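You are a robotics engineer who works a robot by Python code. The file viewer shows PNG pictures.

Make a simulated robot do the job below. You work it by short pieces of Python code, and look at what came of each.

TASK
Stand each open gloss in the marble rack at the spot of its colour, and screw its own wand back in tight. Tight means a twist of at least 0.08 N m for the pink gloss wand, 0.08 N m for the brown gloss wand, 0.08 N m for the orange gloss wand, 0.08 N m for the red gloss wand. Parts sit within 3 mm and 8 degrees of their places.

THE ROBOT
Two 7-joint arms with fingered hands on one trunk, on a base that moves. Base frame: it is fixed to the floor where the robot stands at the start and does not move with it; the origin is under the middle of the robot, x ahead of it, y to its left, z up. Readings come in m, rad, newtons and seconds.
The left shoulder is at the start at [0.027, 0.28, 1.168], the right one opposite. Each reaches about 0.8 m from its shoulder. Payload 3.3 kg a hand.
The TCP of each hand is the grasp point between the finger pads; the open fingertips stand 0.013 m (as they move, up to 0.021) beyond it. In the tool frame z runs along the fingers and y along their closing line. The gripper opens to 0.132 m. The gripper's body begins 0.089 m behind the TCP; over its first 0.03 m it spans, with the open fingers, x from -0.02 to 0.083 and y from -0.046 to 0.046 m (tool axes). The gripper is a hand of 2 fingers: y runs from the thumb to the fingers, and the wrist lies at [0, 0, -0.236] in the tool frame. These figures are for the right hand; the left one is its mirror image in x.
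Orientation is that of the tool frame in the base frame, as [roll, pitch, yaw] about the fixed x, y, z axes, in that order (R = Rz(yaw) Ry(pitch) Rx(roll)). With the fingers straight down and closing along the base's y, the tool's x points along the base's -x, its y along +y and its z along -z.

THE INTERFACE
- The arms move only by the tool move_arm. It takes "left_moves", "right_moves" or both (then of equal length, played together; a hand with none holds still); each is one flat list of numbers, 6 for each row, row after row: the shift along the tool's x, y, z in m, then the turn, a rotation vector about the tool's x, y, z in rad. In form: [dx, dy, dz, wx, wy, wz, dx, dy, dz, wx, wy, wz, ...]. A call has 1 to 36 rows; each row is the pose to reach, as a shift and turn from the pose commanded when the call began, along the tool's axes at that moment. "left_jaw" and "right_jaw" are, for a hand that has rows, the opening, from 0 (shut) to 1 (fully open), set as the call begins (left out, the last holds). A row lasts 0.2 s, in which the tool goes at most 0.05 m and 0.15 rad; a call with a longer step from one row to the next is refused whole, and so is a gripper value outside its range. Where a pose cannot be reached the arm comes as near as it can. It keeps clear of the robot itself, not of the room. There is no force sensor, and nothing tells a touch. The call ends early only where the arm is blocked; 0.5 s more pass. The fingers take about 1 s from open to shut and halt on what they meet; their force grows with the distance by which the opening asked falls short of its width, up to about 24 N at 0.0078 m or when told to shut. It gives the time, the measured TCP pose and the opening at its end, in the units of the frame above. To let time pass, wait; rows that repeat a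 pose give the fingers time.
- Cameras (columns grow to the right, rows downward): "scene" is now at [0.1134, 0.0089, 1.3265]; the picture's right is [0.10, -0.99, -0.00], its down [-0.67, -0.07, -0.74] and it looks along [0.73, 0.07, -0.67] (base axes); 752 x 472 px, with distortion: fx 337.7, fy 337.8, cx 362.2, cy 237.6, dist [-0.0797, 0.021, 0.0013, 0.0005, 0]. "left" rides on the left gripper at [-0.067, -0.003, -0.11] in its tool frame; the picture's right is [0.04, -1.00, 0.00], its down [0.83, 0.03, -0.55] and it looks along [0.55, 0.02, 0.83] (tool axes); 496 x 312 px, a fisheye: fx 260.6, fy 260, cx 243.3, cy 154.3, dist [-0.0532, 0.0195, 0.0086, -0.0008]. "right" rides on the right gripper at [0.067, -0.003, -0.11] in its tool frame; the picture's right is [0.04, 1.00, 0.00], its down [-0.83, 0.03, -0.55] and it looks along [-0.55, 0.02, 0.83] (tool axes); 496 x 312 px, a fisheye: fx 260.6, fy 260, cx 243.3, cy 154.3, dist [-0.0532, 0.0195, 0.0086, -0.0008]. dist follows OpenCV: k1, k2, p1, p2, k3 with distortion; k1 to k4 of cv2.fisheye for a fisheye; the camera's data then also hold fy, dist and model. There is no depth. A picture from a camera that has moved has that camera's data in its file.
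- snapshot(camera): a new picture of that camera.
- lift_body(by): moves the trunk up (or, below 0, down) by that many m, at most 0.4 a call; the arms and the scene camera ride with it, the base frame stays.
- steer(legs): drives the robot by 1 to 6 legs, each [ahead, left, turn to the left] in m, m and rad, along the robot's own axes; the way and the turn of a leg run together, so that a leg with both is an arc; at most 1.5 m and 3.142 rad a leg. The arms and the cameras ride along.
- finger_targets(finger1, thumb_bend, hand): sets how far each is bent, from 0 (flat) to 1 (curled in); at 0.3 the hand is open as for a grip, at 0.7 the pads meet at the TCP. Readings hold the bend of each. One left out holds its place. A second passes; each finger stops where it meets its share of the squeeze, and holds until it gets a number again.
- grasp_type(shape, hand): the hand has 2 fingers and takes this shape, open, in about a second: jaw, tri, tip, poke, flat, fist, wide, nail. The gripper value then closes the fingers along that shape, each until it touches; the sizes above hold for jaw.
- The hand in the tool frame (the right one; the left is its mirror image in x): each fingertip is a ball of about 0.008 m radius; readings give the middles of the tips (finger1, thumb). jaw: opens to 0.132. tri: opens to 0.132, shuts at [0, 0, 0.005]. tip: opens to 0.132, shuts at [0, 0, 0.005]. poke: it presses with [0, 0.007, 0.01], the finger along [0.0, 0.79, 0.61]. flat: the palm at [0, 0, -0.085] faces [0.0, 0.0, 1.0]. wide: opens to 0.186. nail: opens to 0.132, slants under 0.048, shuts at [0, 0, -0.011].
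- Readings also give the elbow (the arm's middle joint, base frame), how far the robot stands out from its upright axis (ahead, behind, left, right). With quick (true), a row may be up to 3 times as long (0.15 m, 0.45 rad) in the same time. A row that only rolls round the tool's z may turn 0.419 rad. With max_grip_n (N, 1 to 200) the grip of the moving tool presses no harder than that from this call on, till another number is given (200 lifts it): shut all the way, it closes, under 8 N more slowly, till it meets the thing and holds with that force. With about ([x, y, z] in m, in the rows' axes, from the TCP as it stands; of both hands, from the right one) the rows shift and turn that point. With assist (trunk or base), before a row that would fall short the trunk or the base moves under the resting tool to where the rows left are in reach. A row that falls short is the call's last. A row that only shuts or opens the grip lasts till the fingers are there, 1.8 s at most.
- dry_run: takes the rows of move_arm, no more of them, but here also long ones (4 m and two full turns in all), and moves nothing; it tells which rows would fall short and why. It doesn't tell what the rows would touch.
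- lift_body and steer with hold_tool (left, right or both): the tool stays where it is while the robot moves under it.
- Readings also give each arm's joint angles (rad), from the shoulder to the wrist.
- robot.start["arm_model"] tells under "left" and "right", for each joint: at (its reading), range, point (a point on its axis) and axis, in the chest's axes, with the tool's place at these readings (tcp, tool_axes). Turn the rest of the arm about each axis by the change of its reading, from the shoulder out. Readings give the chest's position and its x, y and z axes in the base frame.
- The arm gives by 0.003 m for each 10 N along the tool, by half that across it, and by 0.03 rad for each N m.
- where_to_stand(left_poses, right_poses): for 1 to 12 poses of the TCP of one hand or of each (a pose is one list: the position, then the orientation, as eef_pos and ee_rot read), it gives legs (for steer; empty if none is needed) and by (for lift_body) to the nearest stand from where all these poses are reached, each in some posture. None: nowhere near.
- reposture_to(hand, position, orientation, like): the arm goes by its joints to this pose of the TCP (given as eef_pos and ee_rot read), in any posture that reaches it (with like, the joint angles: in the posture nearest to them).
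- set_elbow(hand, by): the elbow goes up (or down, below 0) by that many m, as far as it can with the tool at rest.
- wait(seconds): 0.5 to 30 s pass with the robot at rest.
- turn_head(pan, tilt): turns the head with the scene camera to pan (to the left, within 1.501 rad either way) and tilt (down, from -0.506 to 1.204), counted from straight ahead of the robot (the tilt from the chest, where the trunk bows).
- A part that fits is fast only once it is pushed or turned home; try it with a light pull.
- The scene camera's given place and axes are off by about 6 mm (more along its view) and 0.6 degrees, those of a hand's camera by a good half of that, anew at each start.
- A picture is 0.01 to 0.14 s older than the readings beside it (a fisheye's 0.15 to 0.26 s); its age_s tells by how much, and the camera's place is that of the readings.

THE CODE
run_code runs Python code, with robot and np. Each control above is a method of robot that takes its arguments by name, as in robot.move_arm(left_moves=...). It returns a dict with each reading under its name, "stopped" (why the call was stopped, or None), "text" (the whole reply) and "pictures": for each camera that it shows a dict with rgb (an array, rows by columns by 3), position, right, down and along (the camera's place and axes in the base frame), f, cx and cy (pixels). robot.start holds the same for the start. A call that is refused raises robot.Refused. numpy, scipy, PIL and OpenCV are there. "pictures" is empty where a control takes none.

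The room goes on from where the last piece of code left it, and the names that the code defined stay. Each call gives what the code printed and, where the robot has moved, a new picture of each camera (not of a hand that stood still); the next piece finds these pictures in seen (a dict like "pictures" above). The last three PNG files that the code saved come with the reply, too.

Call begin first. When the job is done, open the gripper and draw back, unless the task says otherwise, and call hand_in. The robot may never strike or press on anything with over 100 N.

Request:
begin()

```text
The code runs in /workdir/runs/start0.
time_s: 0.0
left_eef_pos: [0.4505, 0.1877, 1.0341]
left_ee_rot: [-3.141, -0.002, 3.141]
left_gripper_width: 0.1319
left_shape: jaw
left_bend: [0.3, 0.3]
left_fingertips: [[0.0004, 0.0745, 0.0052], [-0.0001, -0.0751, 0.0052]]
left_joint angles: [2.225, 0.18, -2.025, 1.274, -1.463, 0.672, -2.154]
left_elbow: [0.2698, 0.3069, 1.3259]
right_eef_pos: [0.3874, -0.1347, 1.0367]
right_ee_rot: [-3.14, -0.002, 3.141]
right_gripper_width: 0.1318
right_shape: jaw
right_bend: [0.3, 0.3]
right_fingertips: [[0.0003, 0.0744, 0.0049], [-0.0001, -0.0743, 0.0054]]
right_joint angles: [2.234, 0.206, -1.803, 1.607, -1.461, 0.607, 1.363]
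right_elbow: [0.2626, -0.3154, 1.3337]
trunk travel left (down, up): [-0.45, 0.311]
robot x, y, heading: [-0.001, -0.0035, -0.004]
stands out: [0.542, 0.28, 0.381, 0.373]
chest position: [0.0116, 0.0007, 1.1686]
chest axes: [[0.9993, 0.0, -0.0375], [0.0, 1.0, -0.0001], [0.0375, 0.0001, 0.9993]]
head pan, tilt: [0.099, 0.737]
at 0 s; pictures: scene, right, left
```

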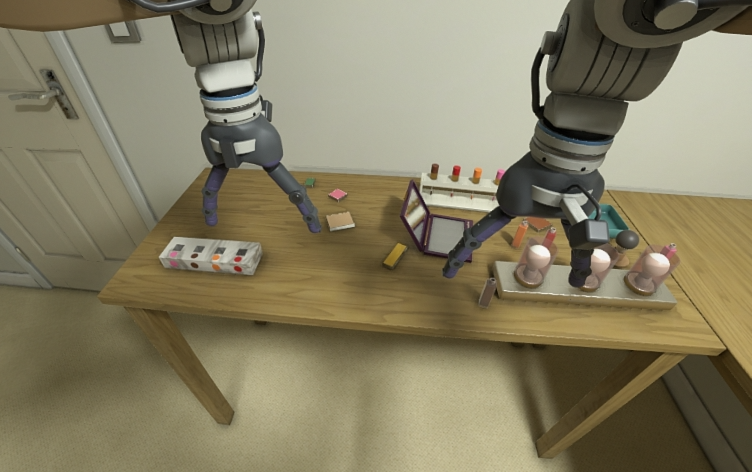

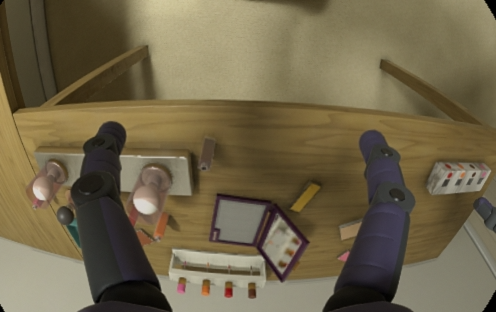

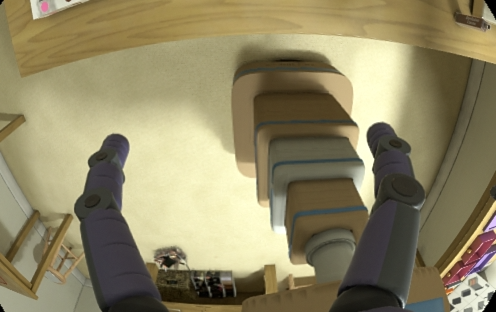

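```python
import cv2, json
from PIL import Image
print(robot.start.keys())
print({k:v for k,v in robot.start.items() if k not in ('pictures','text')})
p=robot.start['pictures']
for k in p: print(k,{a:b for a,b in p[k].items() if a!='rgb'})
def save(name,img,box=None,s=3):
    if box: img=img[box[1]:box[3],box[0]:box[2]]
    Image.fromarray(img).resize((int(img.shape[1]*s),int(img.shape[0]*s)),Image.BICUBIC).save(name)
save('a.png',p['scene']['rgb'],(380,140,720,330),4)
save('b.png',p['scene']['rgb'],(140,160,420,300),4)
save('c.png',p['right']['rgb'],None,3)
```

```text
dict_keys(['stopped', 'text', 'time_s', 'left_eef_pos', 'left_ee_rot', 'left_gripper_width', 'left_shape', 'left_bend', 'left_fingertips', 'left_joint angles', 'left_elbow', 'right_eef_pos', 'right_ee_rot', 'right_gripper_width', 'right_shape', 'right_bend', 'right_fingertips', 'right_joint angles', 'right_elbow', 'trunk travel left (down, up)', 'robot x, y, heading', 'stands out', 'chest position', 'chest axes', 'head pan, tilt', 'pictures', 'arm_model'])
{'stopped': None, 'time_s': 0.0, 'left_eef_pos': [0.4505, 0.1877, 1.0341], 'left_ee_rot': [-3.141, -0.002, 3.141], 'left_gripper_width': 0.1319, 'left_shape': 'jaw', 'left_bend': [0.3, 0.3], 'left_fingertips': [[0.0004, 0.0745, 0.0052], [-0.0001, -0.0751, 0.0052]], 'left_joint angles': [2.225, 0.18, -2.025, 1.274, -1.463, 0.672, -2.154], 'left_elbow': [0.2698, 0.3069, 1.3259], 'right_eef_pos': [0.3874, -0.1347, 1.0367], 'right_ee_rot': [-3.14, -0.002, 3.141], 'right_gripper_width': 0.1318, 'right_shape': 'jaw', 'right_bend': [0.3, 0.3], 'right_fingertips': [[0.0003, 0.0744, 0.0049], [-0.0001, -0.0743, 0.0054]], 'right_joint angles': [2.234, 0.206, -1.803, 1.607, -1.461, 0.607, 1.363], 'right_elbow': [0.2626, -0.3154, 1.3337], 'trunk travel left (down,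 up)': [-0.45, 0.311], 'robot x, y, heading': [-0.001, -0.0035, -0.004], 'stands out': [0.542, 0.28, 0.381, 0.373], 'chest position': [0.0116, 0.0007, 1.1686], 'chest axes': [[0.9993, 0.0, -0.0375], [0.0, 1.0, -0.0001], [0.0375, 0.0001, 0.9993]], 'head pan, tilt': [0.099, 0.737], 'arm_model': {'left': {'at': [2.22529, 0.18047, -2.02406, 1.27392, -1.46206, 0.67143, -2.15304], 'range': [[-1.15192, 2.96706], [-0.40143, 2.56563], [-2.56563, 2.56563], [0.03491, 2.51327], [-1.46608, 1.46608], [-2.00713, 2.00713], [-3.00197, 3.00197]], 'point': [[0.015, 0.214, 0.0009], [0.015, 0.2801, 0.0009], [0.083, 0.2958, 0.0535], [0.2528, 0.3073, 0.1692], [0.3905, 0.1624, 0.1756], [0.4295, 0.1866, 0.1217], [0.4318, 0.1867, 0.0668]], 'axis': [[0.0, -1.0, -0.0001], [-0.6121, -0.0001, 0.7908], [-0.7779, -0.1795, -0.6022], [0.4882, 0.4309, -0.759], [-0.6281, -0.4303, -0.6483], [-0.5493, 0.8353, -0.0222], [-0.0407, -0.0003, 0.9992]], 'slides': [False, False, False, False, False, False, False], 'tcp': [0.4392, 0.1867, -0.1144], 'tool_axes': [[-0.9992, 0.0001, -0.0407], [0.0001, 1.0, 0.0003], [0.0407, 0.0003, -0.9992]]}, 'right': {'at': [2.23315, 0.2056, -1.80275, 1.6071, -1.46119, 0.6072, 1.36258], 'range': [[-1.15192, 2.96706], [-0.40143, 2.56563], [-2.56563, 2.56563], [0.03491, 2.51327], [-1.46608, 1.46608], [-2.00713, 2.00713], [-3.00197, 3.00197]], 'point': [[0.015, -0.2143, 0.0008], [0.015, -0.2803, 0.0008], [0.0822, -0.2982, 0.0537], [0.2475, -0.3129, 0.1754], [0.3231, -0.1277, 0.1768], [0.3649, -0.1361, 0.1203], [0.3671, -0.1361, 0.0653]], 'axis': [[0.0, -1.0, -0.0001], [0.6184, 0.0001, -0.7859], [0.7693, -0.2043, 0.6053], [-0.5649, 0.2249, 0.7939], [0.7797, -0.1695, 0.6028], [0.2068, 0.9784, 0.0077], [0.0405, -0.0007, -0.9992]], 'slides': [False, False, False, False, False, False, False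], 'tcp': [0.3745, -0.1362, -0.1159], 'tool_axes': [[-0.9992, 0.0002, -0.0405], [0.0003, 1.0, -0.0007], [0.0405, -0.0007, -0.9992]]}}}
scene {'position': array([0.1134, 0.0089, 1.3265]), 'right': array([ 1.002e-01, -9.950e-01, -3.000e-04]), 'down': array([-0.6712, -0.0673, -0.7382]), 'along': array([ 0.7345,  0.0742, -0.6745]), 'f': 337.7, 'cx': 362.2, 'cy': 237.6, 'fy': 337.8, 'dist': array([-0.0797,  0.021 ,  0.0013,  0.0005,  0.    ]), 'model': 'radial', 'age_s': 0.091}
right {'position': array([ 0.3191, -0.1395,  1.1465]), 'right': array([-0.0382,  0.9993, -0.0027]), 'down': array([0.8337, 0.0334, 0.551 ]), 'along': array([ 0.5508,  0.0189, -0.8344]), 'f': 260.6, 'cx': 243.3, 'cy': 154.3, 'fy': 260.0, 'dist': array([-0.0532,  0.0195,  0.0086, -0.0008]), 'model': 'fisheye', 'age_s': 0.228}
left {'position': array([0.5175, 0.184 , 1.1446]), 'right': array([-4.100e-02, -9.992e-01, -5.000e-04]), 'down': array([-0.8325,  0.0338,  0.553 ]), 'along': array([-0.5525,  0.0231, -0.8331]), 'f': 260.6, 'cx': 243.3, 'cy': 154.3, 'fy': 260.0, 'dist': array([-0.0532,  0.0195,  0.0086, -0.0008]), 'model': 'fisheye', 'age_s': 0.21}
at 0 s; pictures: a.png, b.png, c.png
```

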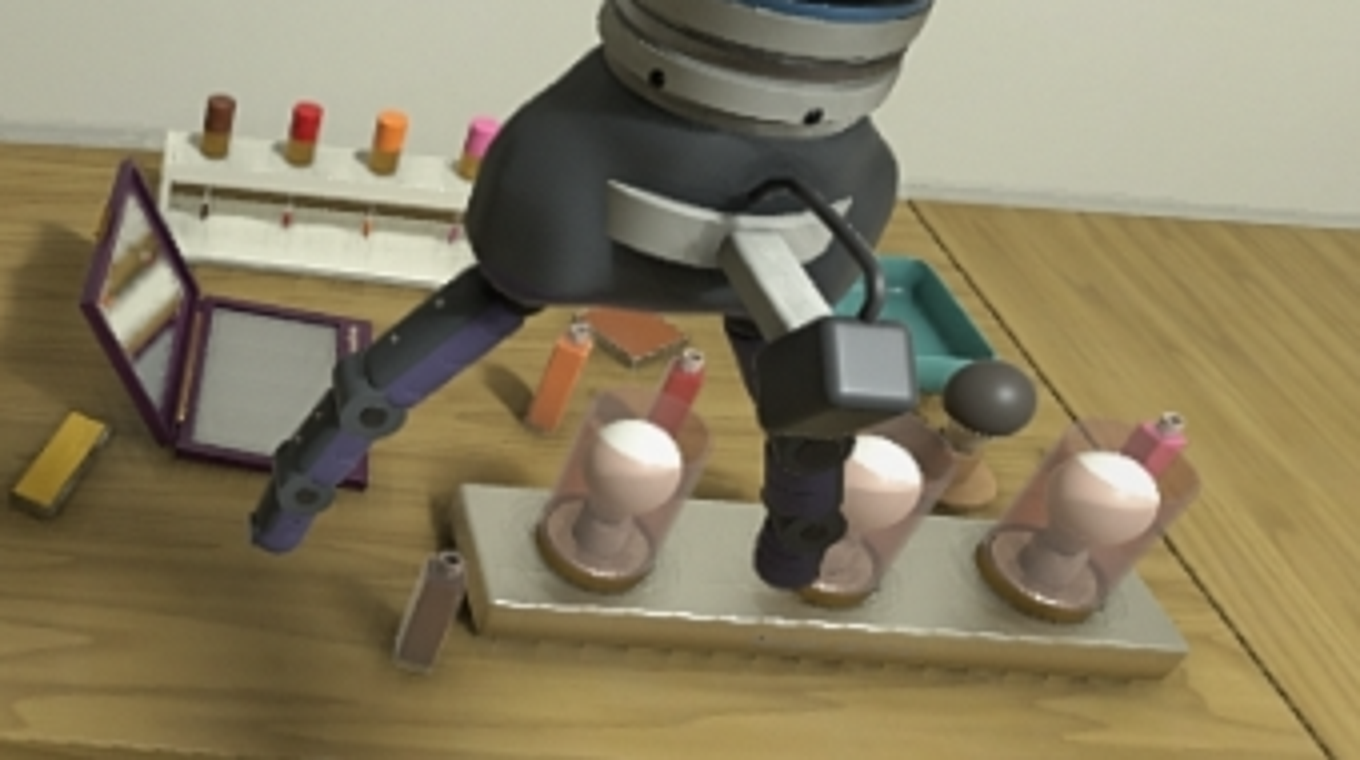

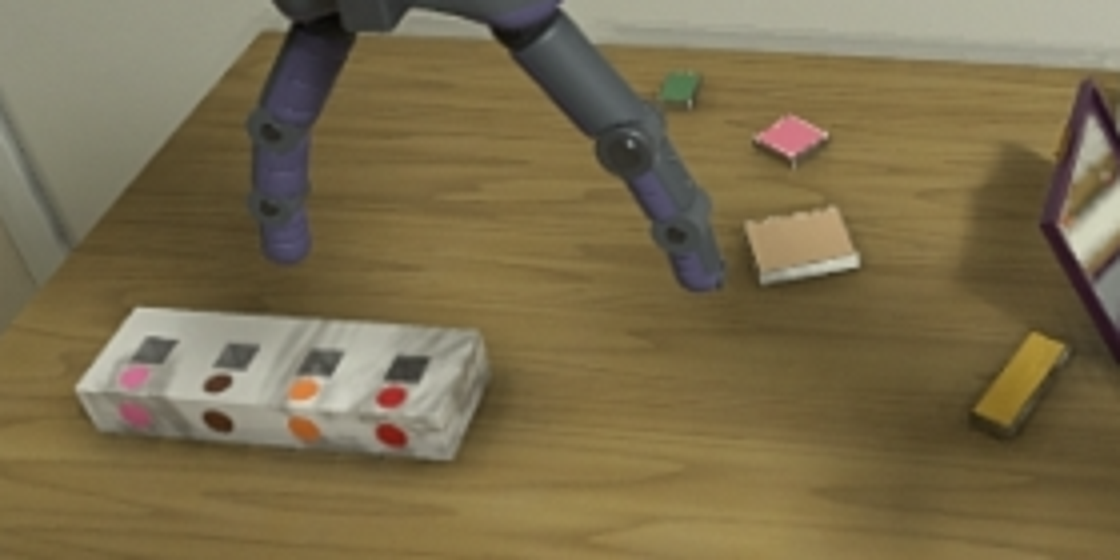

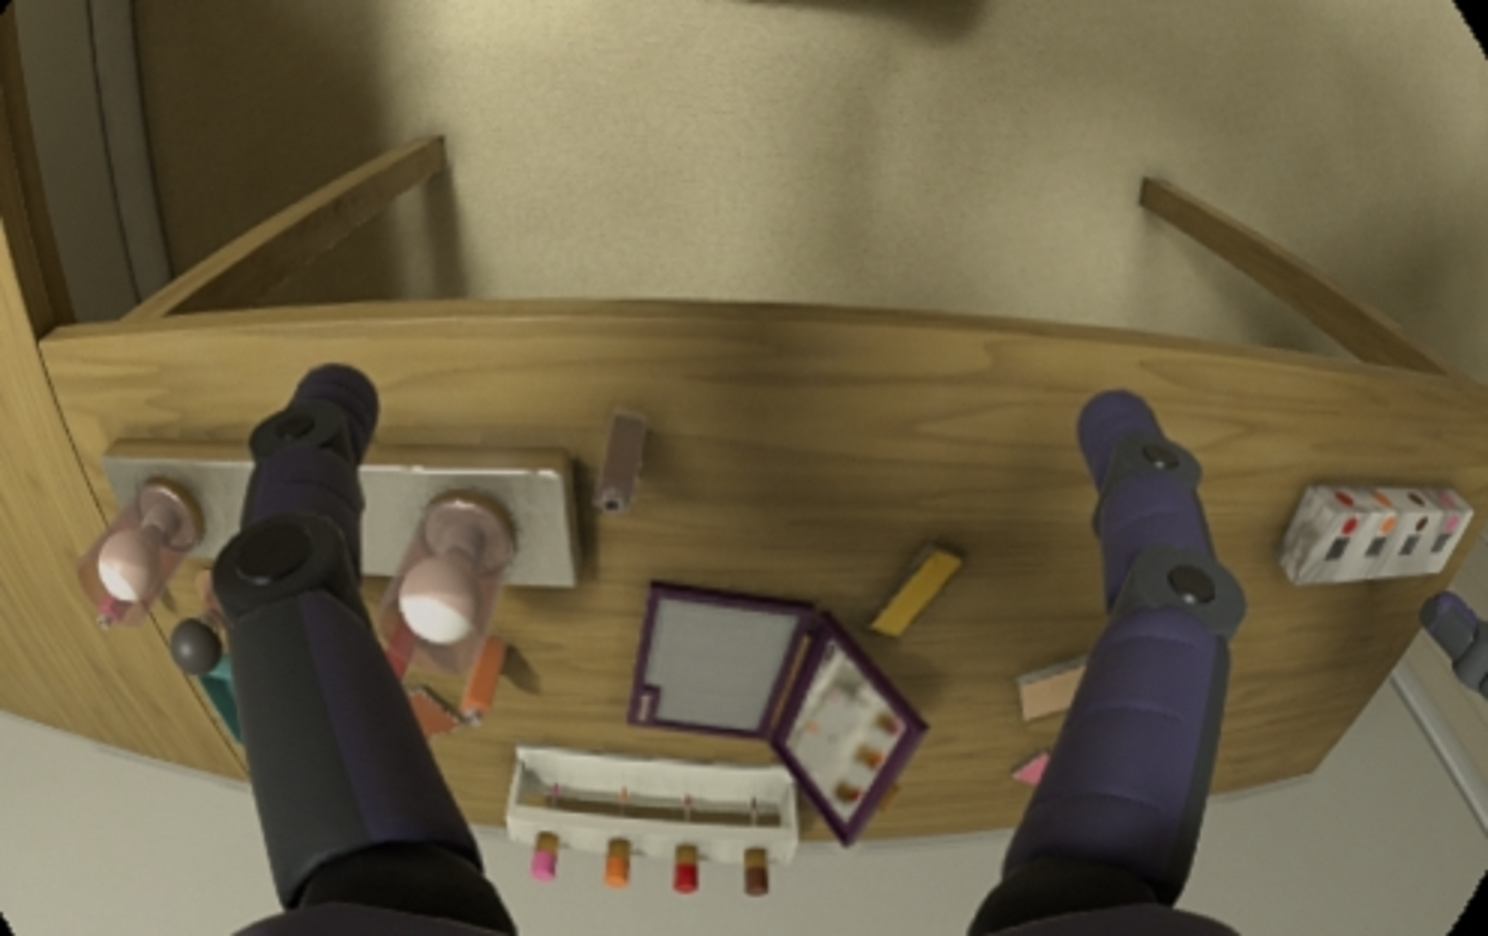

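```python
from scipy.spatial.transform import Rotation as Rot
from scipy.optimize import least_squares
np.set_printoptions(precision=4,suppress=True,linewidth=150)
def Kof(c): return np.array([[c['f'],0,c['cx']],[0,c['fy'],c['cy']],[0,0,1.]])
def Rc(c):
    M=np.array([c['right'],c['down'],c['along']]).T
    u,_,vt=np.linalg.svd(M); return u@vt
def ray(c,uv):
    pt=np.array([[uv]],float)
    if c['model']=='fisheye':
        x=(uv[0]-c['cx'])/c['f']; y=(uv[1]-c['cy'])/c['fy']; td=np.hypot(x,y); k=c['dist']; t=td
        for i in range(20):
            f=t*(1+k[0]*t**2+k[1]*t**4+k[2]*t**6+k[3]*t**8)-td
            df=1+3*k[0]*t**2+5*k[1]*t**4+7*k[2]*t**6+9*k[3]*t**8
            t-=f/df
        d=np.array([np.sin(t)*x/max(td,1e-12),np.sin(t)*y/max(td,1e-12),np.cos(t)])
    else:
        n=cv2.undistortPointsIter(pt,Kof(c),np.array(c['dist']),None,None,(3,100,1e-9))[0,0]
        d=np.array([n[0],n[1],1.]); d/=np.linalg.norm(d)
    return np.array(c['position'],float),Rc(c)@d
def proj(c,P):
    P=np.atleast_2d(np.array(P,float)); q=(P-c['position'])@Rc(c)
    if c['model']=='fisheye':
        r=np.hypot(q[:,0],q[:,1]); t=np.arctan2(r,q[:,2]); k=c['dist']
        td=t*(1+k[0]*t**2+k[1]*t**4+k[2]*t**6+k[3]*t**8); r=np.maximum(r,1e-12)
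        o=np.stack([c['f']*td*q[:,0]/r+c['cx'],c['fy']*td*q[:,1]/r+c['cy']],1)
    else:
        o=cv2.projectPoints(q,np.zeros(3),np.zeros(3),Kof(c),np.array(c['dist']))[0][:,0]
    return o if len(o)>1 else o[0]
def onz(c,uv,z):
    o,d=ray(c,uv); return o+d*(z-o[2])/d[2]
def tri(*obs):
    A=np.zeros((3,3));b=np.zeros(3)
    for c,uv in obs:
        o,d=ray(c,uv); M=np.eye(3)-np.outer(d,d); A+=M;b+=M@o
    P=np.linalg.solve(A,b)
    return P,[np.round(proj(c,P)-uv,1) for c,uv in obs]
S=p['scene'];Rr=p['right']
def A(x,y): return (380+x/4-.375,140+y/4-.375)
def B(x,y): return (140+x/4-.375,160+y/4-.375)
def C(x,y): return (x/3-.33,y/3-.33)
for n,a,b in [('brown top',A(449,561),C(611,501)),('orange top',A(580,331),C(470,716)),('pink top',A(1171,422),C(104,622)),
 ('wand brown',A(221,100),C(756,886)),('wand red',A(308,108),C(686,884)),('wand or',A(392,118),C(617,878)),('wandpink',A(486,124),C(544,872)),
 ('hole red',B(408,368),C(1336,548)),('hole pink',B(155,350),C(1443,542)),('table corner',(724,348),C(42,343)),('compact top',A(130,160),C(848,843)),('lampcorner',A(463,487),C(577,584)),('bulb',A(635,465),C(438,603))]:
    print(n,tri((S,a),(Rr,b)))
```

```text
brown top (array([ 0.5336, -0.1874,  0.857 ]), [array([0.1, 0.3]), array([0.2, 0.4])])
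orange top (array([ 0.7117, -0.292 ,  0.8553]), [array([-0.1,  0.3]), array([-0.1,  0.3])])
pink top (array([ 0.6858, -0.6169,  0.8435]), [array([-0. , -0.5]), array([ 0. , -0.5])])
wand brown (array([ 0.8924, -0.0997,  0.8801]), [array([-0.5,  0.9]), array([-0.5,  1. ])])
wand red (array([ 0.8847, -0.1542,  0.8829]), [array([-0.5,  0.8]), array([-0.5,  0.8])])
wand or (array([ 0.8815, -0.2074,  0.8819]), [array([-0.5,  0.6]), array([-0.4,  0.6])])
wandpink (array([ 0.873 , -0.2635,  0.8867]), [array([-0.6,  0.6]), array([-0.6,  0.6])])
hole red (array([0.5984, 0.321 , 0.8134]), [array([0. , 0.9]), array([0.1, 0.9])])
hole pink (array([0.5923, 0.4652, 0.8187]), [array([0. , 0.9]), array([0.1, 0.8])])
table corner (array([ 0.4822, -0.6466,  0.7673]), [array([-0.1,  0.1]), array([-0.1,  0.1])])
compact top (array([ 0.8077, -0.0403,  0.8851]), [array([-0.3,  0.8]), array([-0.3,  0.8])])
lampcorner (array([ 0.6104, -0.2147,  0.8303]), [array([-0.1, -0.3]), array([-0.1, -0.4])])
bulb (array([ 0.5781, -0.2745,  0.8852]), [array([-0.2, -0.5]), array([-0.2, -0.7])])
at 0 s; pictures: none, as the robot has not moved
```

```python
D=[np.pi,0,np.pi]
for n,P in [('wands',[[0.89,-0.1,0.87],[0.873,-0.26,0.87],[0.89,-0.1,0.97],[0.873,-0.26,0.97]]),('pink',[[0.686,-0.617,0.83],[0.686,-0.617,0.97]]),('orange',[[0.71,-0.29,0.83],[0.71,-0.29,0.97]]),('brown',[[0.534,-0.187,0.83],[0.534,-0.187,0.97]]),('rack',[[0.6,0.32,0.83],[0.6,0.465,0.83],[0.6,0.32,0.98],[0.6,0.465,0.98]])]:
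    for h in ('right','left'):
        try:
            r=robot.where_to_stand(**{h+'_poses':[q+D for q in P]})
            print(n,h,r['text'])
        except Exception as e: print(n,h,e)
```

```text
wands right legs: [[0.3, 0.0, 0.0], [0.0, 0.0, 0.524]]
by: 0.0
wands left legs: [[0.3, -0.3, 0.0], [0.0, 0.0, -0.524]]
by: 0.0
pink right legs: [[0.3, -0.15, 0.0]]
by: 0.0
pink left legs: [[0.225, -0.375, 0.0], [0.0, 0.0, -1.047]]
by: 0.0
orange right legs: [[0.3, 0.0, 0.0]]
by: 0.0
orange left legs: [[0.225, -0.225, 0.0], [0.0, 0.0, -0.524]]
by: 0.0
brown right legs: [[0.075, 0.0, 0.0]]
by: 0.0
brown left legs: [[0.15, -0.225, 0.0]]
by: 0.0
rack right legs: [[0.225, 0.375, 0.0], [0.0, 0.0, 0.262]]
by: 0.0
rack left legs: [[0.15, 0.075, 0.0]]
by: 0.0
at 0 s; pictures: scene
```

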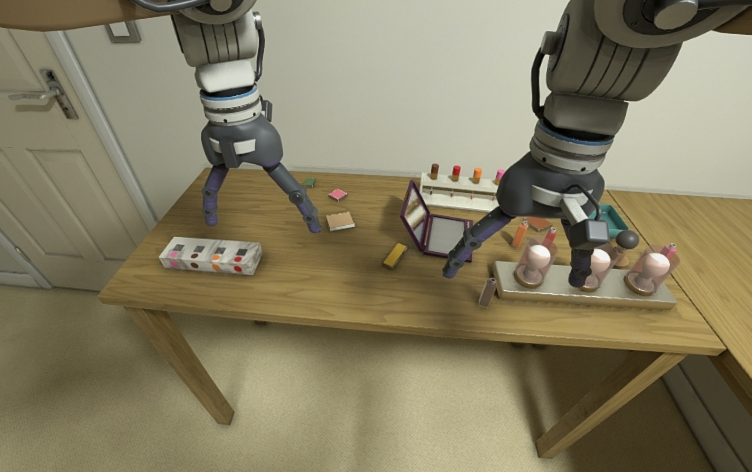

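```python
ST=dict(robot.start)
LOG=[]
def upd(r):
    for k,v in r.items():
        if k not in('pictures','text'): ST[k]=v
    if r.get('stopped'): print('STOPPED:',r['stopped'])
    return r
def pose(h):
    return np.array(ST[h+'_eef_pos'],float),Rot.from_euler('xyz',ST[h+'_ee_rot']).as_matrix()
def Rz(a): return Rot.from_rotvec([0,0,a]).as_matrix()
def Ry(a): return Rot.from_rotvec([0,a,0]).as_matrix()
def Rx(a): return Rot.from_rotvec([a,0,0]).as_matrix()
RD=np.diag([-1.,1,-1])
def down(yaw=0,tilt=0):
    # yaw about base z; tilt>0: fingers lean toward the (yawed) +x
    return Rz(yaw)@Ry(-tilt)@RD
def rows_to(h,wps,step=0.03,rstep=0.12,start=None):
    p0,R0=start if start is not None else pose(h)
    rows=[];pa,Ra=p0,R0
    for pb,Rb in wps:
        pb=pa if pb is None else np.array(pb,float); Rb=Ra if Rb is None else Rb
        w=Rot.from_matrix(Ra.T@Rb).as_rotvec()
        n=max(1,int(np.ceil(max(np.linalg.norm(pb-pa)/step,np.linalg.norm(w)/rstep)-1e-9)))
        for i in range(1,n+1):
            pp=pa+(pb-pa)*i/n; RR=Ra@Rot.from_rotvec(w*i/n).as_matrix()
            rows.append(list(R0.T@(pp-p0))+list(Rot.from_matrix(R0.T@RR).as_rotvec()))
        pa,Ra=pb,Rb
    return rows
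def flat(rows): return [float(x) for r in rows for x in r]
def dry(h,wps,**k):
    r=robot.dry_run(**{h+'_moves':flat(rows_to(h,wps,step=k.get('step',0.05),rstep=k.get('rstep',0.15)))}); return r['text']
def go(h,p=None,R=None,jaw=None,step=0.03,rstep=0.12,via=(),v=True,**kw):
    rows=rows_to(h,list(via)+[(p,R)],step,rstep)
    assert len(rows)<=36,len(rows)
    a={h+'_moves':flat(rows)}
    if jaw is not None: a[h+'_jaw']=jaw
    r=upd(robot.move_arm(**a,**kw))
    if v: show(h)
    return r
def show(h):
    p,R=pose(h); print(h,'p',p,'z',R[:,2],'yaw %.3f'%np.arctan2(-R[0,1],R[1,1]),'w',ST[h+'_gripper_width'],'q',ST[h+'_joint angles'],'t',ST['time_s'])
def snap(cam):
    r=robot.snapshot(camera=cam); upd(r); c=r['pictures'][cam]
    if cam!='scene': c['tcp']=pose(cam)
    c['base']=list(ST['robot x, y, heading']); c['cam']=cam; c['id']=len(LOG)
    LOG.append(c); return c
r=robot.snapshot(camera='left'); print(r['text'],r.keys())
L=r['pictures']['left']
save('a.png',L['rgb'],None,3)
for uv in [(236,72),(290,62),(348,72),(234,150)]:
    print(uv,[onz(L,uv,z) for z in (0.05,0.2,0.3)])
print([onz(S,uv,0) for uv in [(226,424),(546,456)]], [onz(S,uv,0.775) for uv in [(100,295),(724,348),(207,168),(608,190)]])
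```

```text
taken dict_keys(['stopped', 'text', 'taken', 'pictures'])
(236, 72) [array([0.2188, 0.2283, 0.05  ]), array([0.2598, 0.2222, 0.2   ]), array([0.287 , 0.2182, 0.3   ])]
(290, 62) [array([ 0.2599, -0.0056,  0.05  ]), array([0.2952, 0.0204, 0.2   ]), array([0.3187, 0.0377, 0.3   ])]
(348, 72) [array([ 0.2225, -0.2802,  0.05  ]), array([ 0.2629, -0.2166,  0.2   ]), array([ 0.2899, -0.1742,  0.3   ])]
(234, 150) [array([-0.1807,  0.2596,  0.05  ]), array([-0.085 ,  0.2493,  0.2   ]), array([-0.0213,  0.2424,  0.3   ])]
[array([0.4887, 0.5553, 0.    ]), array([ 0.4938, -0.6001,  0.    ])] [array([0.4793, 0.6063, 0.775 ]), array([ 0.4773, -0.6379,  0.775 ]), array([0.9945, 0.5993, 0.775 ]), array([ 0.9997, -0.6438,  0.775 ])]
at 0 s; pictures: a.png
```

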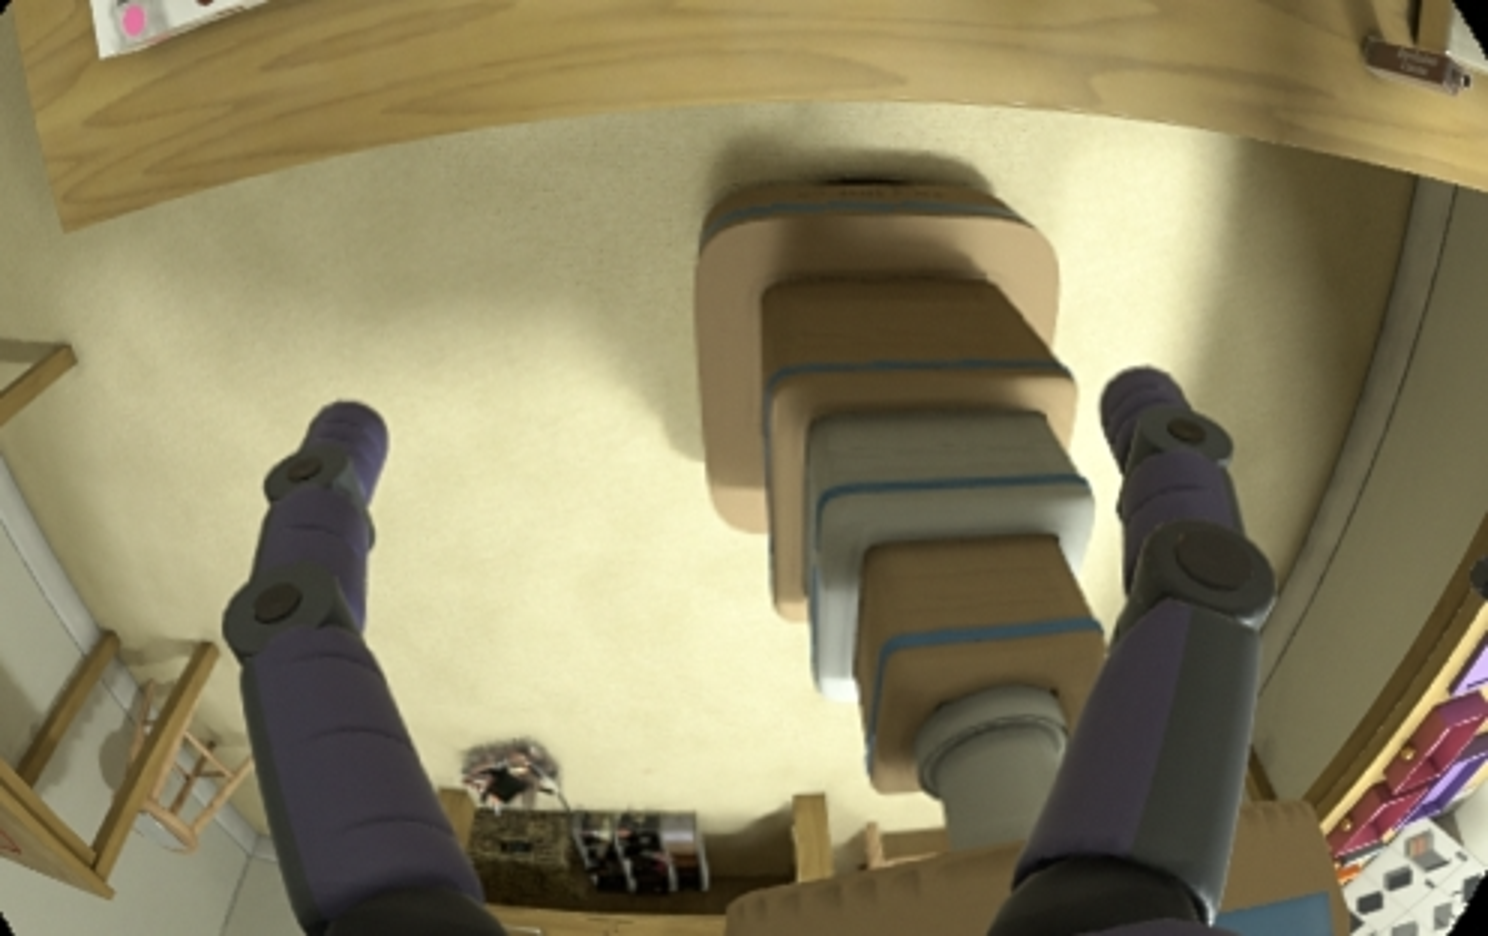

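```python
r=upd(robot.lift_body(by=0.05)); print(r['text'])
r=upd(robot.steer(legs=[[0.18,0,0]])); print(r['text'])
```

```text
time_s: 1.2
left_eef_pos: [0.4508, 0.1861, 1.0843]
left_ee_rot: [-3.141, -0.002, 3.141]
left_gripper_width: 0.1319
left_shape: jaw
left_bend: [0.3, 0.3]
left_fingertips: [[0.0004, 0.0745, 0.0052], [-0.0001, -0.0751, 0.0052]]
left_joint angles: [2.215, 0.166, -2.04, 1.244, -1.463, 0.688, -2.173]
left_elbow: [0.271, 0.3048, 1.375]
right_eef_pos: [0.3862, -0.136, 1.0866]
right_ee_rot: [-3.14, -0.002, 3.141]
right_gripper_width: 0.1318
right_shape: jaw
right_bend: [0.3, 0.3]
right_fingertips: [[0.0003, 0.0744, 0.0049], [-0.0001, -0.0743, 0.0054]]
right_joint angles: [2.224, 0.197, -1.812, 1.581, -1.466, 0.616, 1.342]
right_elbow: [0.2627, -0.3084, 1.3817]
trunk travel left (down, up): [-0.5, 0.261]
robot x, y, heading: [-0.001, -0.0035, -0.004]
stands out: [0.543, 0.28, 0.378, 0.372]
chest position: [0.0098, 0.0006, 1.2161]
chest axes: [[0.9997, 0.0, -0.0246], [0.0, 1.0, -0.0001], [0.0246, 0.0001, 0.9997]]
head pan, tilt: [0.099, 0.737]
time_s: 3.6
left_eef_pos: [0.6303, 0.1856, 1.084]
left_ee_rot: [-3.141, -0.002, 3.141]
left_gripper_width: 0.1319
left_shape: jaw
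left_bend: [0.3, 0.3]
left_fingertips: [[0.0004, 0.0745, 0.0052], [-0.0001, -0.0751, 0.0052]]
left_joint angles: [2.215, 0.164, -2.042, 1.243, -1.463, 0.689, -2.175]
left_elbow: [0.4464, 0.3053, 1.3758]
right_eef_pos: [0.5648, -0.136, 1.0859]
right_ee_rot: [-3.14, -0.004, 3.141]
right_gripper_width: 0.1318
right_shape: jaw
right_bend: [0.3, 0.3]
right_fingertips: [[0.0003, 0.0744, 0.0049], [-0.0001, -0.0743, 0.0054]]
right_joint angles: [2.224, 0.197, -1.812, 1.581, -1.466, 0.616, 1.342]
right_elbow: [0.4395, -0.3113, 1.3845]
trunk travel left (down, up): [-0.498, 0.263]
robot x, y, heading: [0.1797, -0.0017, -0.0]
stands out: [0.543, 0.292, 0.377, 0.372]
chest position: [0.1874, -0.0005, 1.2159]
chest axes: [[0.9997, 0.0, -0.0248], [0.0, 1.0, -0.0001], [0.0248, 0.0001, 0.9997]]
head pan, tilt: [0.099, 0.737]
at 4 s; pictures: scene, right, left
```

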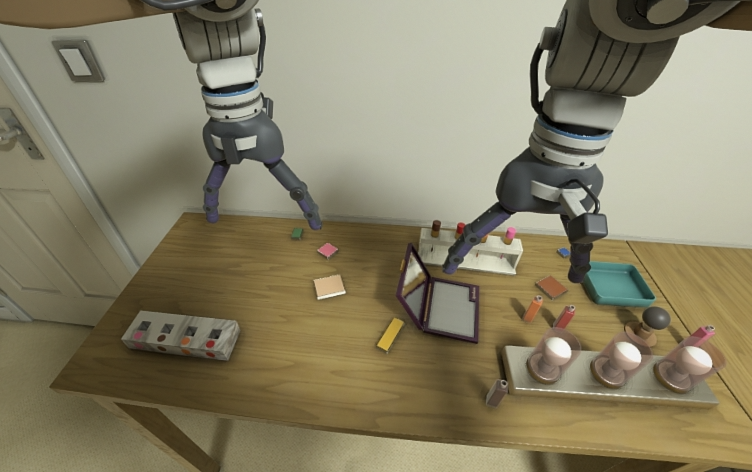

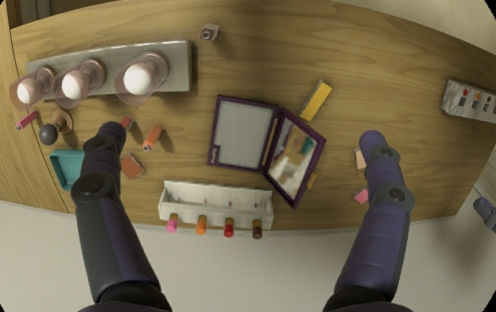

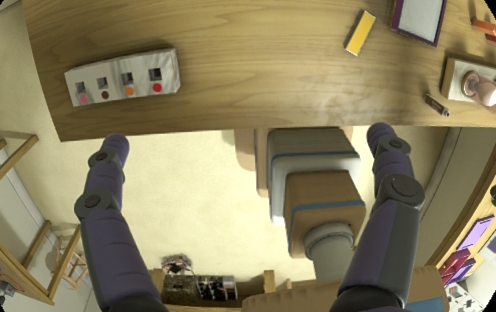

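```python
print(dry('left',[([0.62,0.38,1.0],down(0))]))
go('left',[0.62,0.38,1.0],down(0)); snap('left')
CAL=[]
poses=[([0.58,-0.15,1.04],0,0),([0.58,-0.15,1.04],0.7,0),([0.60,-0.10,1.04],1.4,0),([0.60,-0.25,1.04],0.7,-0.15),([0.58,-0.30,1.05],0,-0.2),([0.58,-0.2,1.04],-0.7,0),([0.60,-0.15,1.04],-1.4,0),([0.62,-0.08,1.03],-0.6,-0.25),([0.62,-0.2,1.03],0,0.2),([0.56,-0.2,1.0],0,-0.2)]
print(dry('right',[(a,down(b,c)) for a,b,c in poses[:4]],step=0.2,rstep=0.4))
for a,b,c in poses:
    r=go('right',a,down(b,c)); robot.wait(seconds=0.5); CAL.append(snap('right'))
def sheet(name,cs,cols=3,s=1):
    ims=[c['rgb'] if isinstance(c,dict) else c for c in cs]
    while len(ims)%cols: ims.append(np.zeros_like(ims[0]))
    save(name,np.vstack([np.hstack(ims[i:i+cols]) for i in range(0,len(ims),cols)]),None,s)
sheet('a.png',CAL)
```

```text
every row is in reach
left fingertips at the last pose, as now bent (base frame): [[0.618, 0.455, 0.997], [0.618, 0.306, 0.996]]
left p [0.6184 0.3804 1.002 ] z [-0.002  -0.0006 -1.    ] yaw -0.001 w 0.1319 q [2.19, 0.651, -2.3, 1.473, -1.281, 0.494, -2.421] t 6.3
every row is in reach
right fingertips at the last pose, as now bent (base frame): [[0.551, -0.195, 1.036], [0.647, -0.308, 1.036]]
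right p [ 0.5804 -0.1523  1.0409] z [-0.002  -0.0016 -1.    ] yaw -0.001 w 0.1318 q [2.22, 0.215, -2.023, 1.641, -1.227, 0.588, 1.388] t 7.8
right p [ 0.58   -0.1486  1.0405] z [-0.0011 -0.0002 -1.    ] yaw 0.703 w 0.1318 q [2.285, 0.188, -2.117, 1.669, -1.107, 0.637, 0.742] t 9.9
right p [ 0.6005 -0.1001  1.0419] z [ 0.0044 -0.0018 -1.    ] yaw 1.401 w 0.1318 q [2.297, -0.016, -2.217, 1.477, -0.979, 0.75, 0.087] t 11.9
right p [ 0.5986 -0.252   1.0393] z [-0.1174 -0.0911 -0.9889] yaw 0.697 w 0.1318 q [2.278, 0.236, -2.332, 1.484, -1.236, 0.77, 0.36] t 14.1
right p [ 0.5813 -0.2964  1.0489] z [-0.1987 -0.0011 -0.9801] yaw 0.003 w 0.1318 q [2.292, 0.374, -2.37, 1.447, -1.33, 0.85, 0.833] t 16.8
right p [ 0.5791 -0.2015  1.0383] z [ 0.0034 -0.0037 -1.    ] yaw -0.707 w 0.1318 q [2.231, 0.368, -2.03, 1.735, -1.271, 0.541, 2.018] t 19.3
right p [ 0.5995 -0.148   1.0414] z [-0.0045 -0.0008 -1.    ] yaw -1.398 w 0.1318 q [2.187, 0.171, -2.028, 1.51, -1.267, 0.607, 2.693] t 21.4
right p [ 0.6195 -0.0802  1.0301] z [-0.2056  0.1359 -0.9692] yaw -0.594 w 0.1318 q [2.112, -0.12, -2.325, 1.019, -1.031, 1.098, 1.806] t 23.7
right p [ 0.6193 -0.2023  1.0292] z [ 0.2007  0.0071 -0.9796] yaw -0.006 w 0.1318 q [2.313, 0.349, -2.211, 1.82, -1.016, 0.363, 1.426] t 26.0
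right p [ 0.5601 -0.2004  0.9998] z [-0.1938  0.0013 -0.981 ] yaw 0.001 w 0.1318 q [2.173, 0.269, -2.211, 1.613, -1.148, 0.723, 1.257] t 28.3
at 29 s; pictures: scene, right, left, a.png
```

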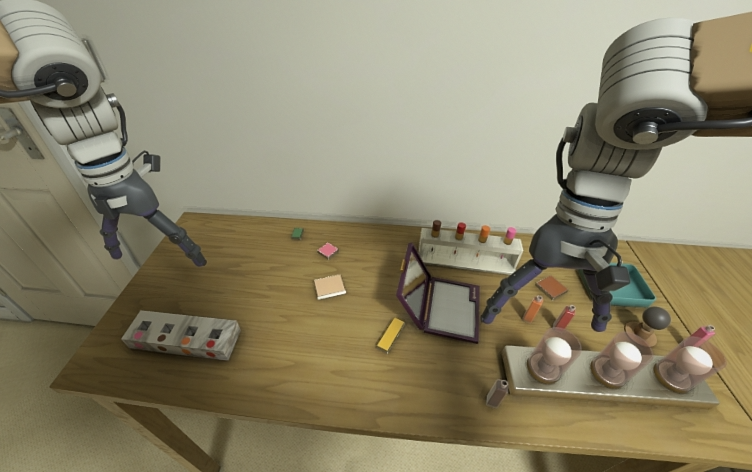

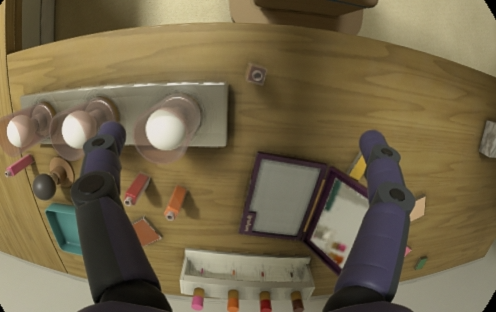

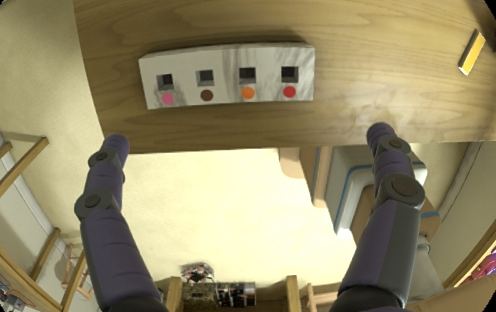

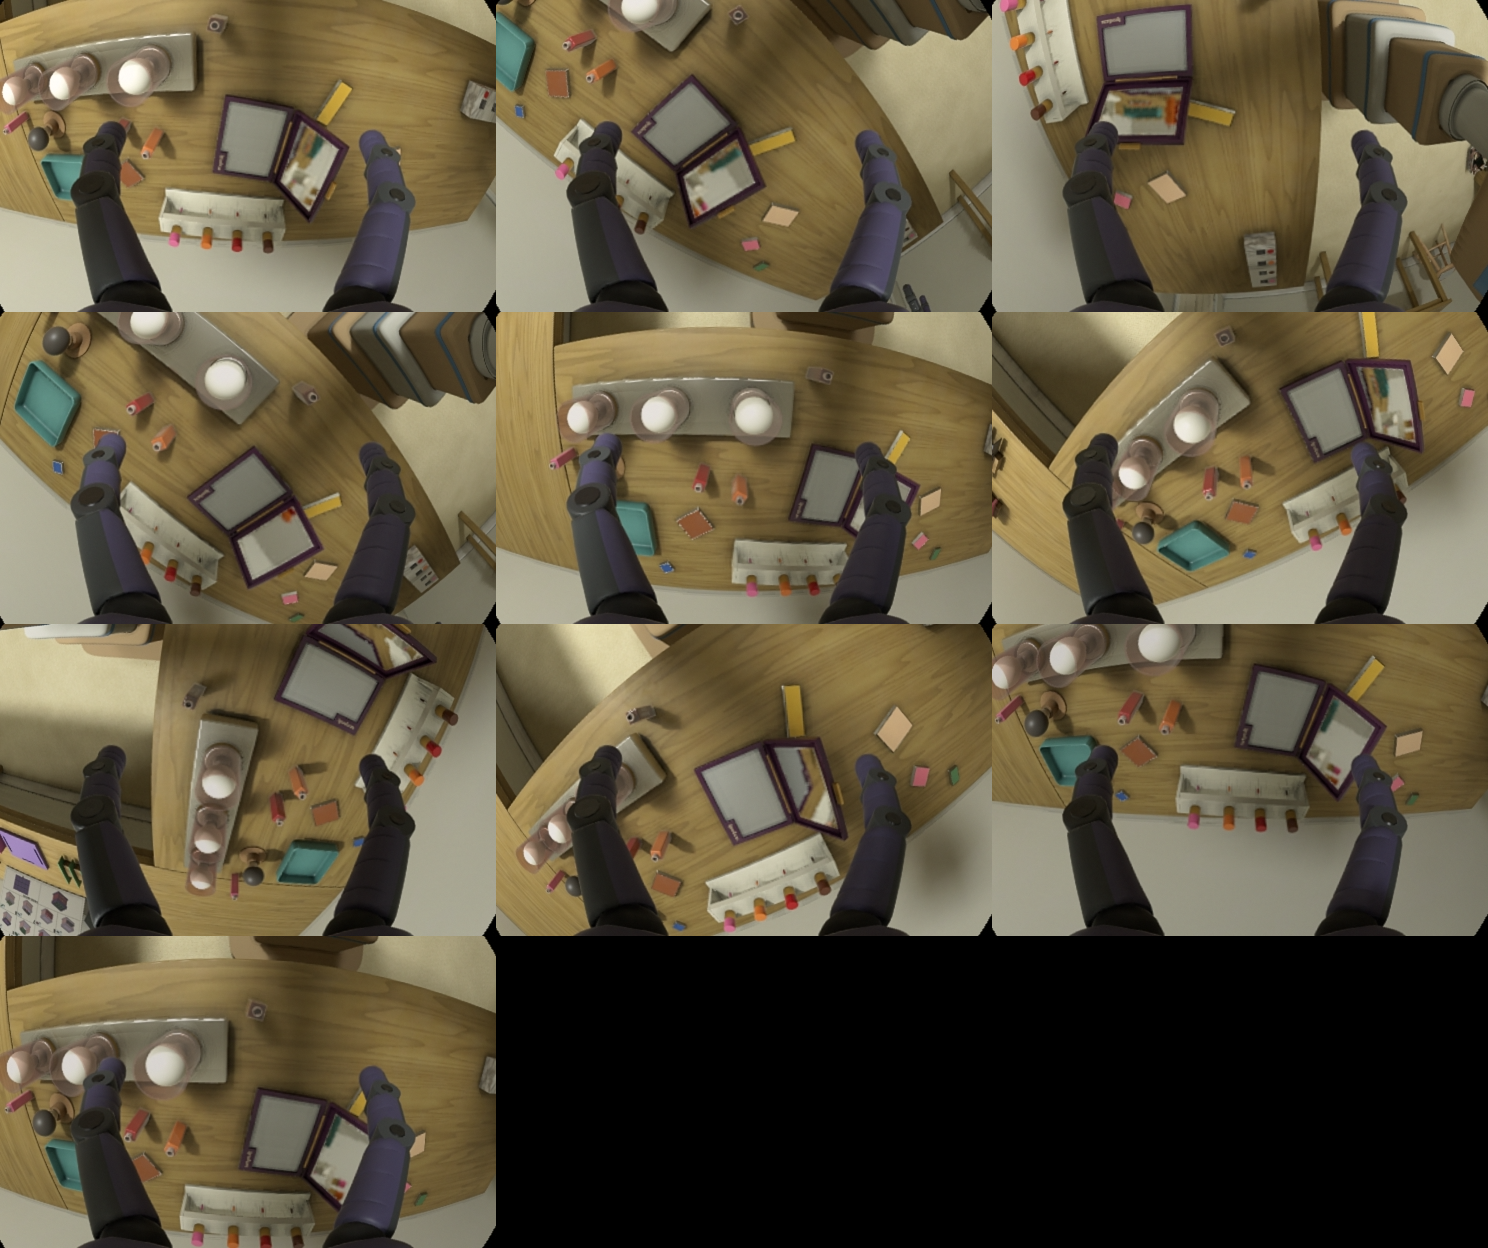

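```python
def ortho(c,z,x0,x1,y0,y1,res):
    xs=np.arange(x1,x0,-res); ys=np.arange(y1,y0,-res)   # rows: x decreasing ; cols: y decreasing
    X,Y=np.meshgrid(xs,ys,indexing='ij')
    uv=proj(c,np.stack([X.ravel(),Y.ravel(),np.full(X.size,z)],1)).astype(np.float32)
    u=uv[:,0].reshape(X.shape);v=uv[:,1].reshape(X.shape)
    return cv2.remap(c['rgb'],u,v,cv2.INTER_CUBIC),u,v,xs,ys
# finger mask for the open right hand
def fmask(c):
    m=np.ones((312,496),np.uint8)*255
    if c['cam']=='right':
        cv2.fillPoly(m,[np.array([[95,115],[132,115],[130,200],[185,312],[70,312],[65,180]]),np.array([[352,125],[392,122],[422,200],[412,312],[310,312],[355,200]])],0)
    else:
        cv2.fillPoly(m,[np.array([[98,128],[135,128],[130,200],[185,312],[75,312],[68,195]]),np.array([[360,116],[398,116],[432,190],[420,312],[315,312],[365,200]])],0)
    m[295:]=0;m[:4]=0;m[:,:4]=0;m[:,-4:]=0
    return m
def match_views(cs,z,box,res=0.001,W=16,SR=12,thr=0.8,nf=250):
    O=[]
    for c in cs:
        im,u,v,xs,ys=ortho(c,z,*box,res)
        m=cv2.remap(c.get('mask',fmask(c)),u,v,cv2.INTER_NEAREST)
        g=cv2.cvtColor(im,cv2.COLOR_RGB2GRAY).astype(np.float32); g=np.log(g+10)
        g=cv2.GaussianBlur(g,(0,0),1.2)-cv2.GaussianBlur(g,(0,0),8)
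        O.append((g,u,v,cv2.erode(m,np.ones((2*W+3,2*W+3),np.uint8),borderValue=0)))
    tracks=[]
    for i,(g,u,v,m) in enumerate(O):
        pts=cv2.goodFeaturesToTrack(g,nf,0.002,14,mask=m,blockSize=15)
        if pts is None: continue
        for x,y in pts[:,0].astype(int):
            if min(x,y)<W+SR+1 or x>=g.shape[1]-W-SR-1 or y>=g.shape[0]-W-SR-1: continue
            T=g[y-W:y+W+1,x-W:x+W+1]; tr=[(i,u[y,x],v[y,x])]
            for j,(g2,u2,v2,m2) in enumerate(O):
                if j==i or not m2[y,x]: continue
                rr=cv2.matchTemplate(g2[y-W-SR:y+W+SR+1,x-W-SR:x+W+SR+1],T,cv2.TM_CCOEFF_NORMED)
                _,mx,_,(a,b)=cv2.minMaxLoc(rr)
                if mx<thr or a in(0,2*SR) or b in (0,2*SR): continue
                n=rr[b-1:b+2,a-1:a+2]
                gx=(n[1,2]-n[1,0])/2;gy=(n[2,1]-n[0,1])/2
                H=np.array([[n[1,2]+n[1,0]-2*n[1,1],(n[2,2]+n[0,0]-n[0,2]-n[2,0])/4],[0,n[2,1]+n[0,1]-2*n[1,1]]]);H[1,0]=H[0,1]
                ev=np.linalg.eigvalsh(-H)
                if ev[0]<0.008: continue
                d=-np.linalg.solve(H,[gx,gy]); xx=x+a-SR+d[0];yy=y+b-SR+d[1]
                tr.append((j,cv2.getRectSubPix(u2,(1,1),(xx,yy))[0,0],cv2.getRectSubPix(v2,(1,1),(xx,yy))[0,0]))
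            if len(tr)>=3: tracks.append(tr)
    return tracks,O
tracks,O=match_views(CAL,0.775,(0.46,1.0,-0.65,0.3))
print(len(tracks),np.bincount([o[0] for t in tracks for o in t]))
sheet('a.png',[ortho(c,0.775,0.46,1.0,-0.65,0.3,0.0015)[0] for c in CAL[:6]],2)
for c in CAL[:3]:
    p_,R_=c['tcp']; print(R_.T@(c['position']-p_),(R_.T@Rc(c)).T.ravel(),c['age_s'])
```

```text
917 [614 599 267 412 319 606 389 393 672 542]
[ 0.0668 -0.0018 -0.1109] [ 0.0413  0.9991 -0.0003 -0.8323  0.0343 -0.5533 -0.5528  0.0232  0.833 ] 0.219
[ 0.0692 -0.0015 -0.1109] [ 0.0355  0.9994 -0.002  -0.8332  0.0285 -0.5523 -0.5519  0.0212  0.8337] 0.244
[ 0.0661 -0.0008 -0.1092] [ 0.039   0.9992  0.0012 -0.8305  0.0331 -0.556  -0.5556  0.0206  0.8312] 0.237
at 29 s; pictures: a.png
```

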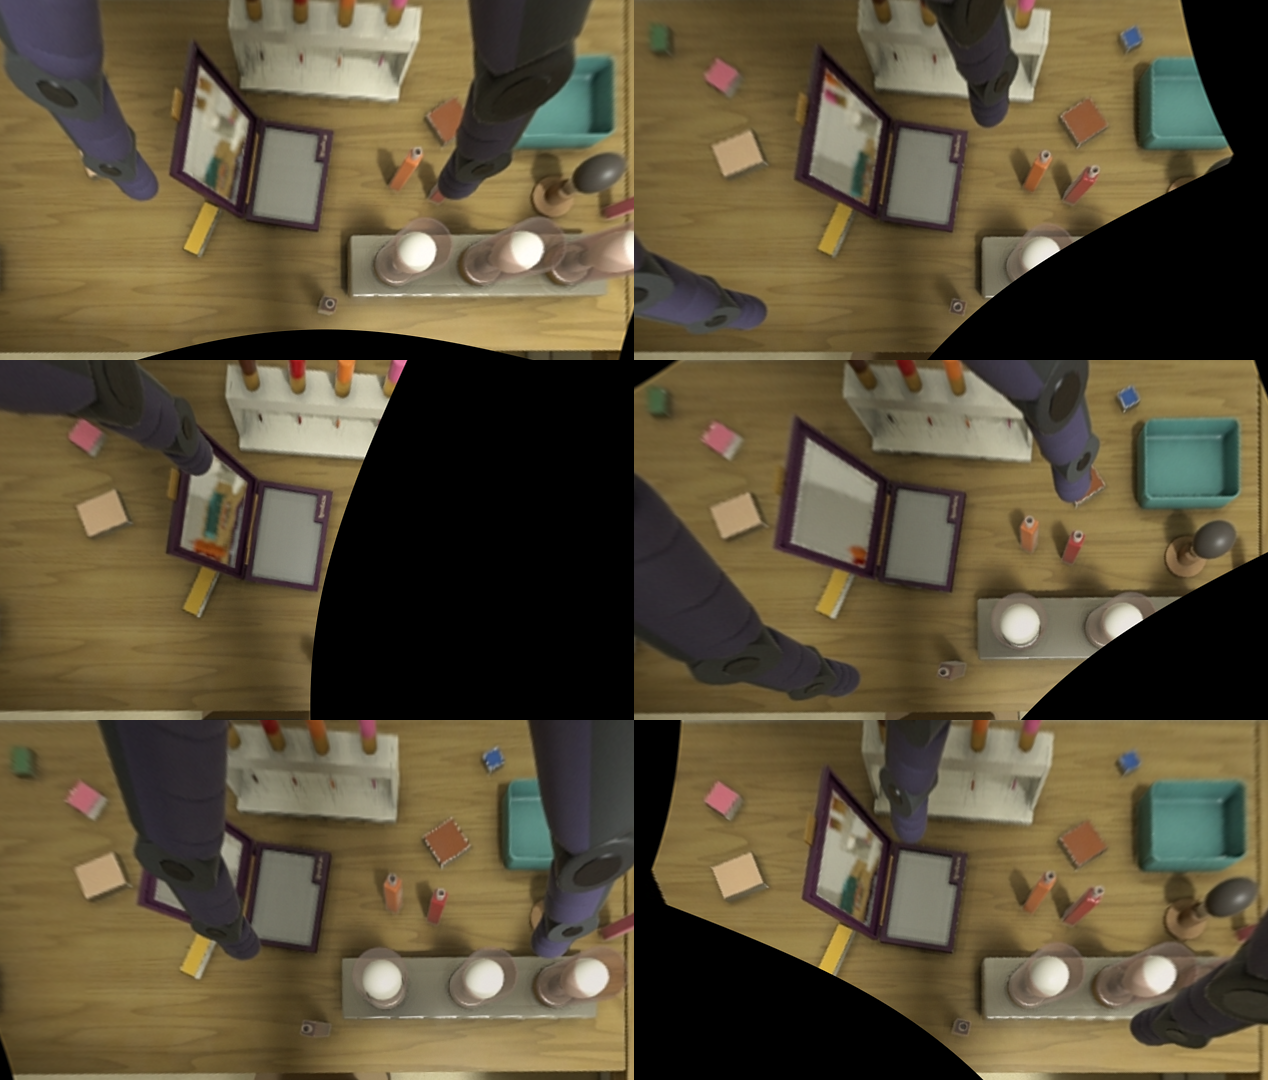

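```python
for i in range(3):
    r=upd(robot.wait(seconds=0.5)); c=snap('right'); p_,R_=c['tcp']; print(p_,ST['right_ee_rot'],R_.T@(c['position']-p_),(R_.T@Rc(c)).T.ravel())
r=go('right',[0.56,-0.2,1.02],down(0,-0.2)); c=r['pictures']['right']; p_,R_=pose('right'); print(R_.T@(c['position']-p_),(R_.T@Rc(c)).T.ravel())
for i in range(3):
    r=upd(robot.wait(seconds=0.5)); c=snap('right'); p_,R_=c['tcp']; print(p_,ST['right_ee_rot'],R_.T@(c['position']-p_),(R_.T@Rc(c)).T.ravel())
```

```text
[ 0.5601 -0.2004  0.9999] [3.14, -0.195, 3.141] [ 0.0677 -0.0017 -0.1101] [ 0.0411  0.9992  0.0021 -0.833   0.0354 -0.5522 -0.5518  0.0209  0.8337]
[ 0.5601 -0.2004  0.9999] [3.14, -0.195, -3.14] [ 0.0677 -0.0016 -0.1101] [ 0.039   0.9992  0.0017 -0.833   0.0334 -0.5522 -0.5518  0.0201  0.8337]
[ 0.5601 -0.2004  0.9999] [3.14, -0.195, -3.14] [ 0.0677 -0.0016 -0.1101] [ 0.039   0.9992  0.0016 -0.833   0.0334 -0.5522 -0.5519  0.0202  0.8337]
right p [ 0.5605 -0.1985  1.0198] z [-0.2006 -0.0027 -0.9797] yaw 0.001 w 0.1318 q [2.215, 0.255, -2.208, 1.587, -1.183, 0.782, 1.227] t 30.9
Traceback (most recent call last):
  File "code8", line 4, in <module>
    r=go('right',[0.56,-0.2,1.02],down(0,-0.2)); c=r['pictures']['right']; p_,R_=pose('right'); print(R_.T@(c['position']-p_),(R_.T@Rc(c)).T.ravel())
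                                                   ~~~~~~~~~~~~~^^^^^^^^^
KeyError: 'right'
at 31 s; pictures: scene, right
```

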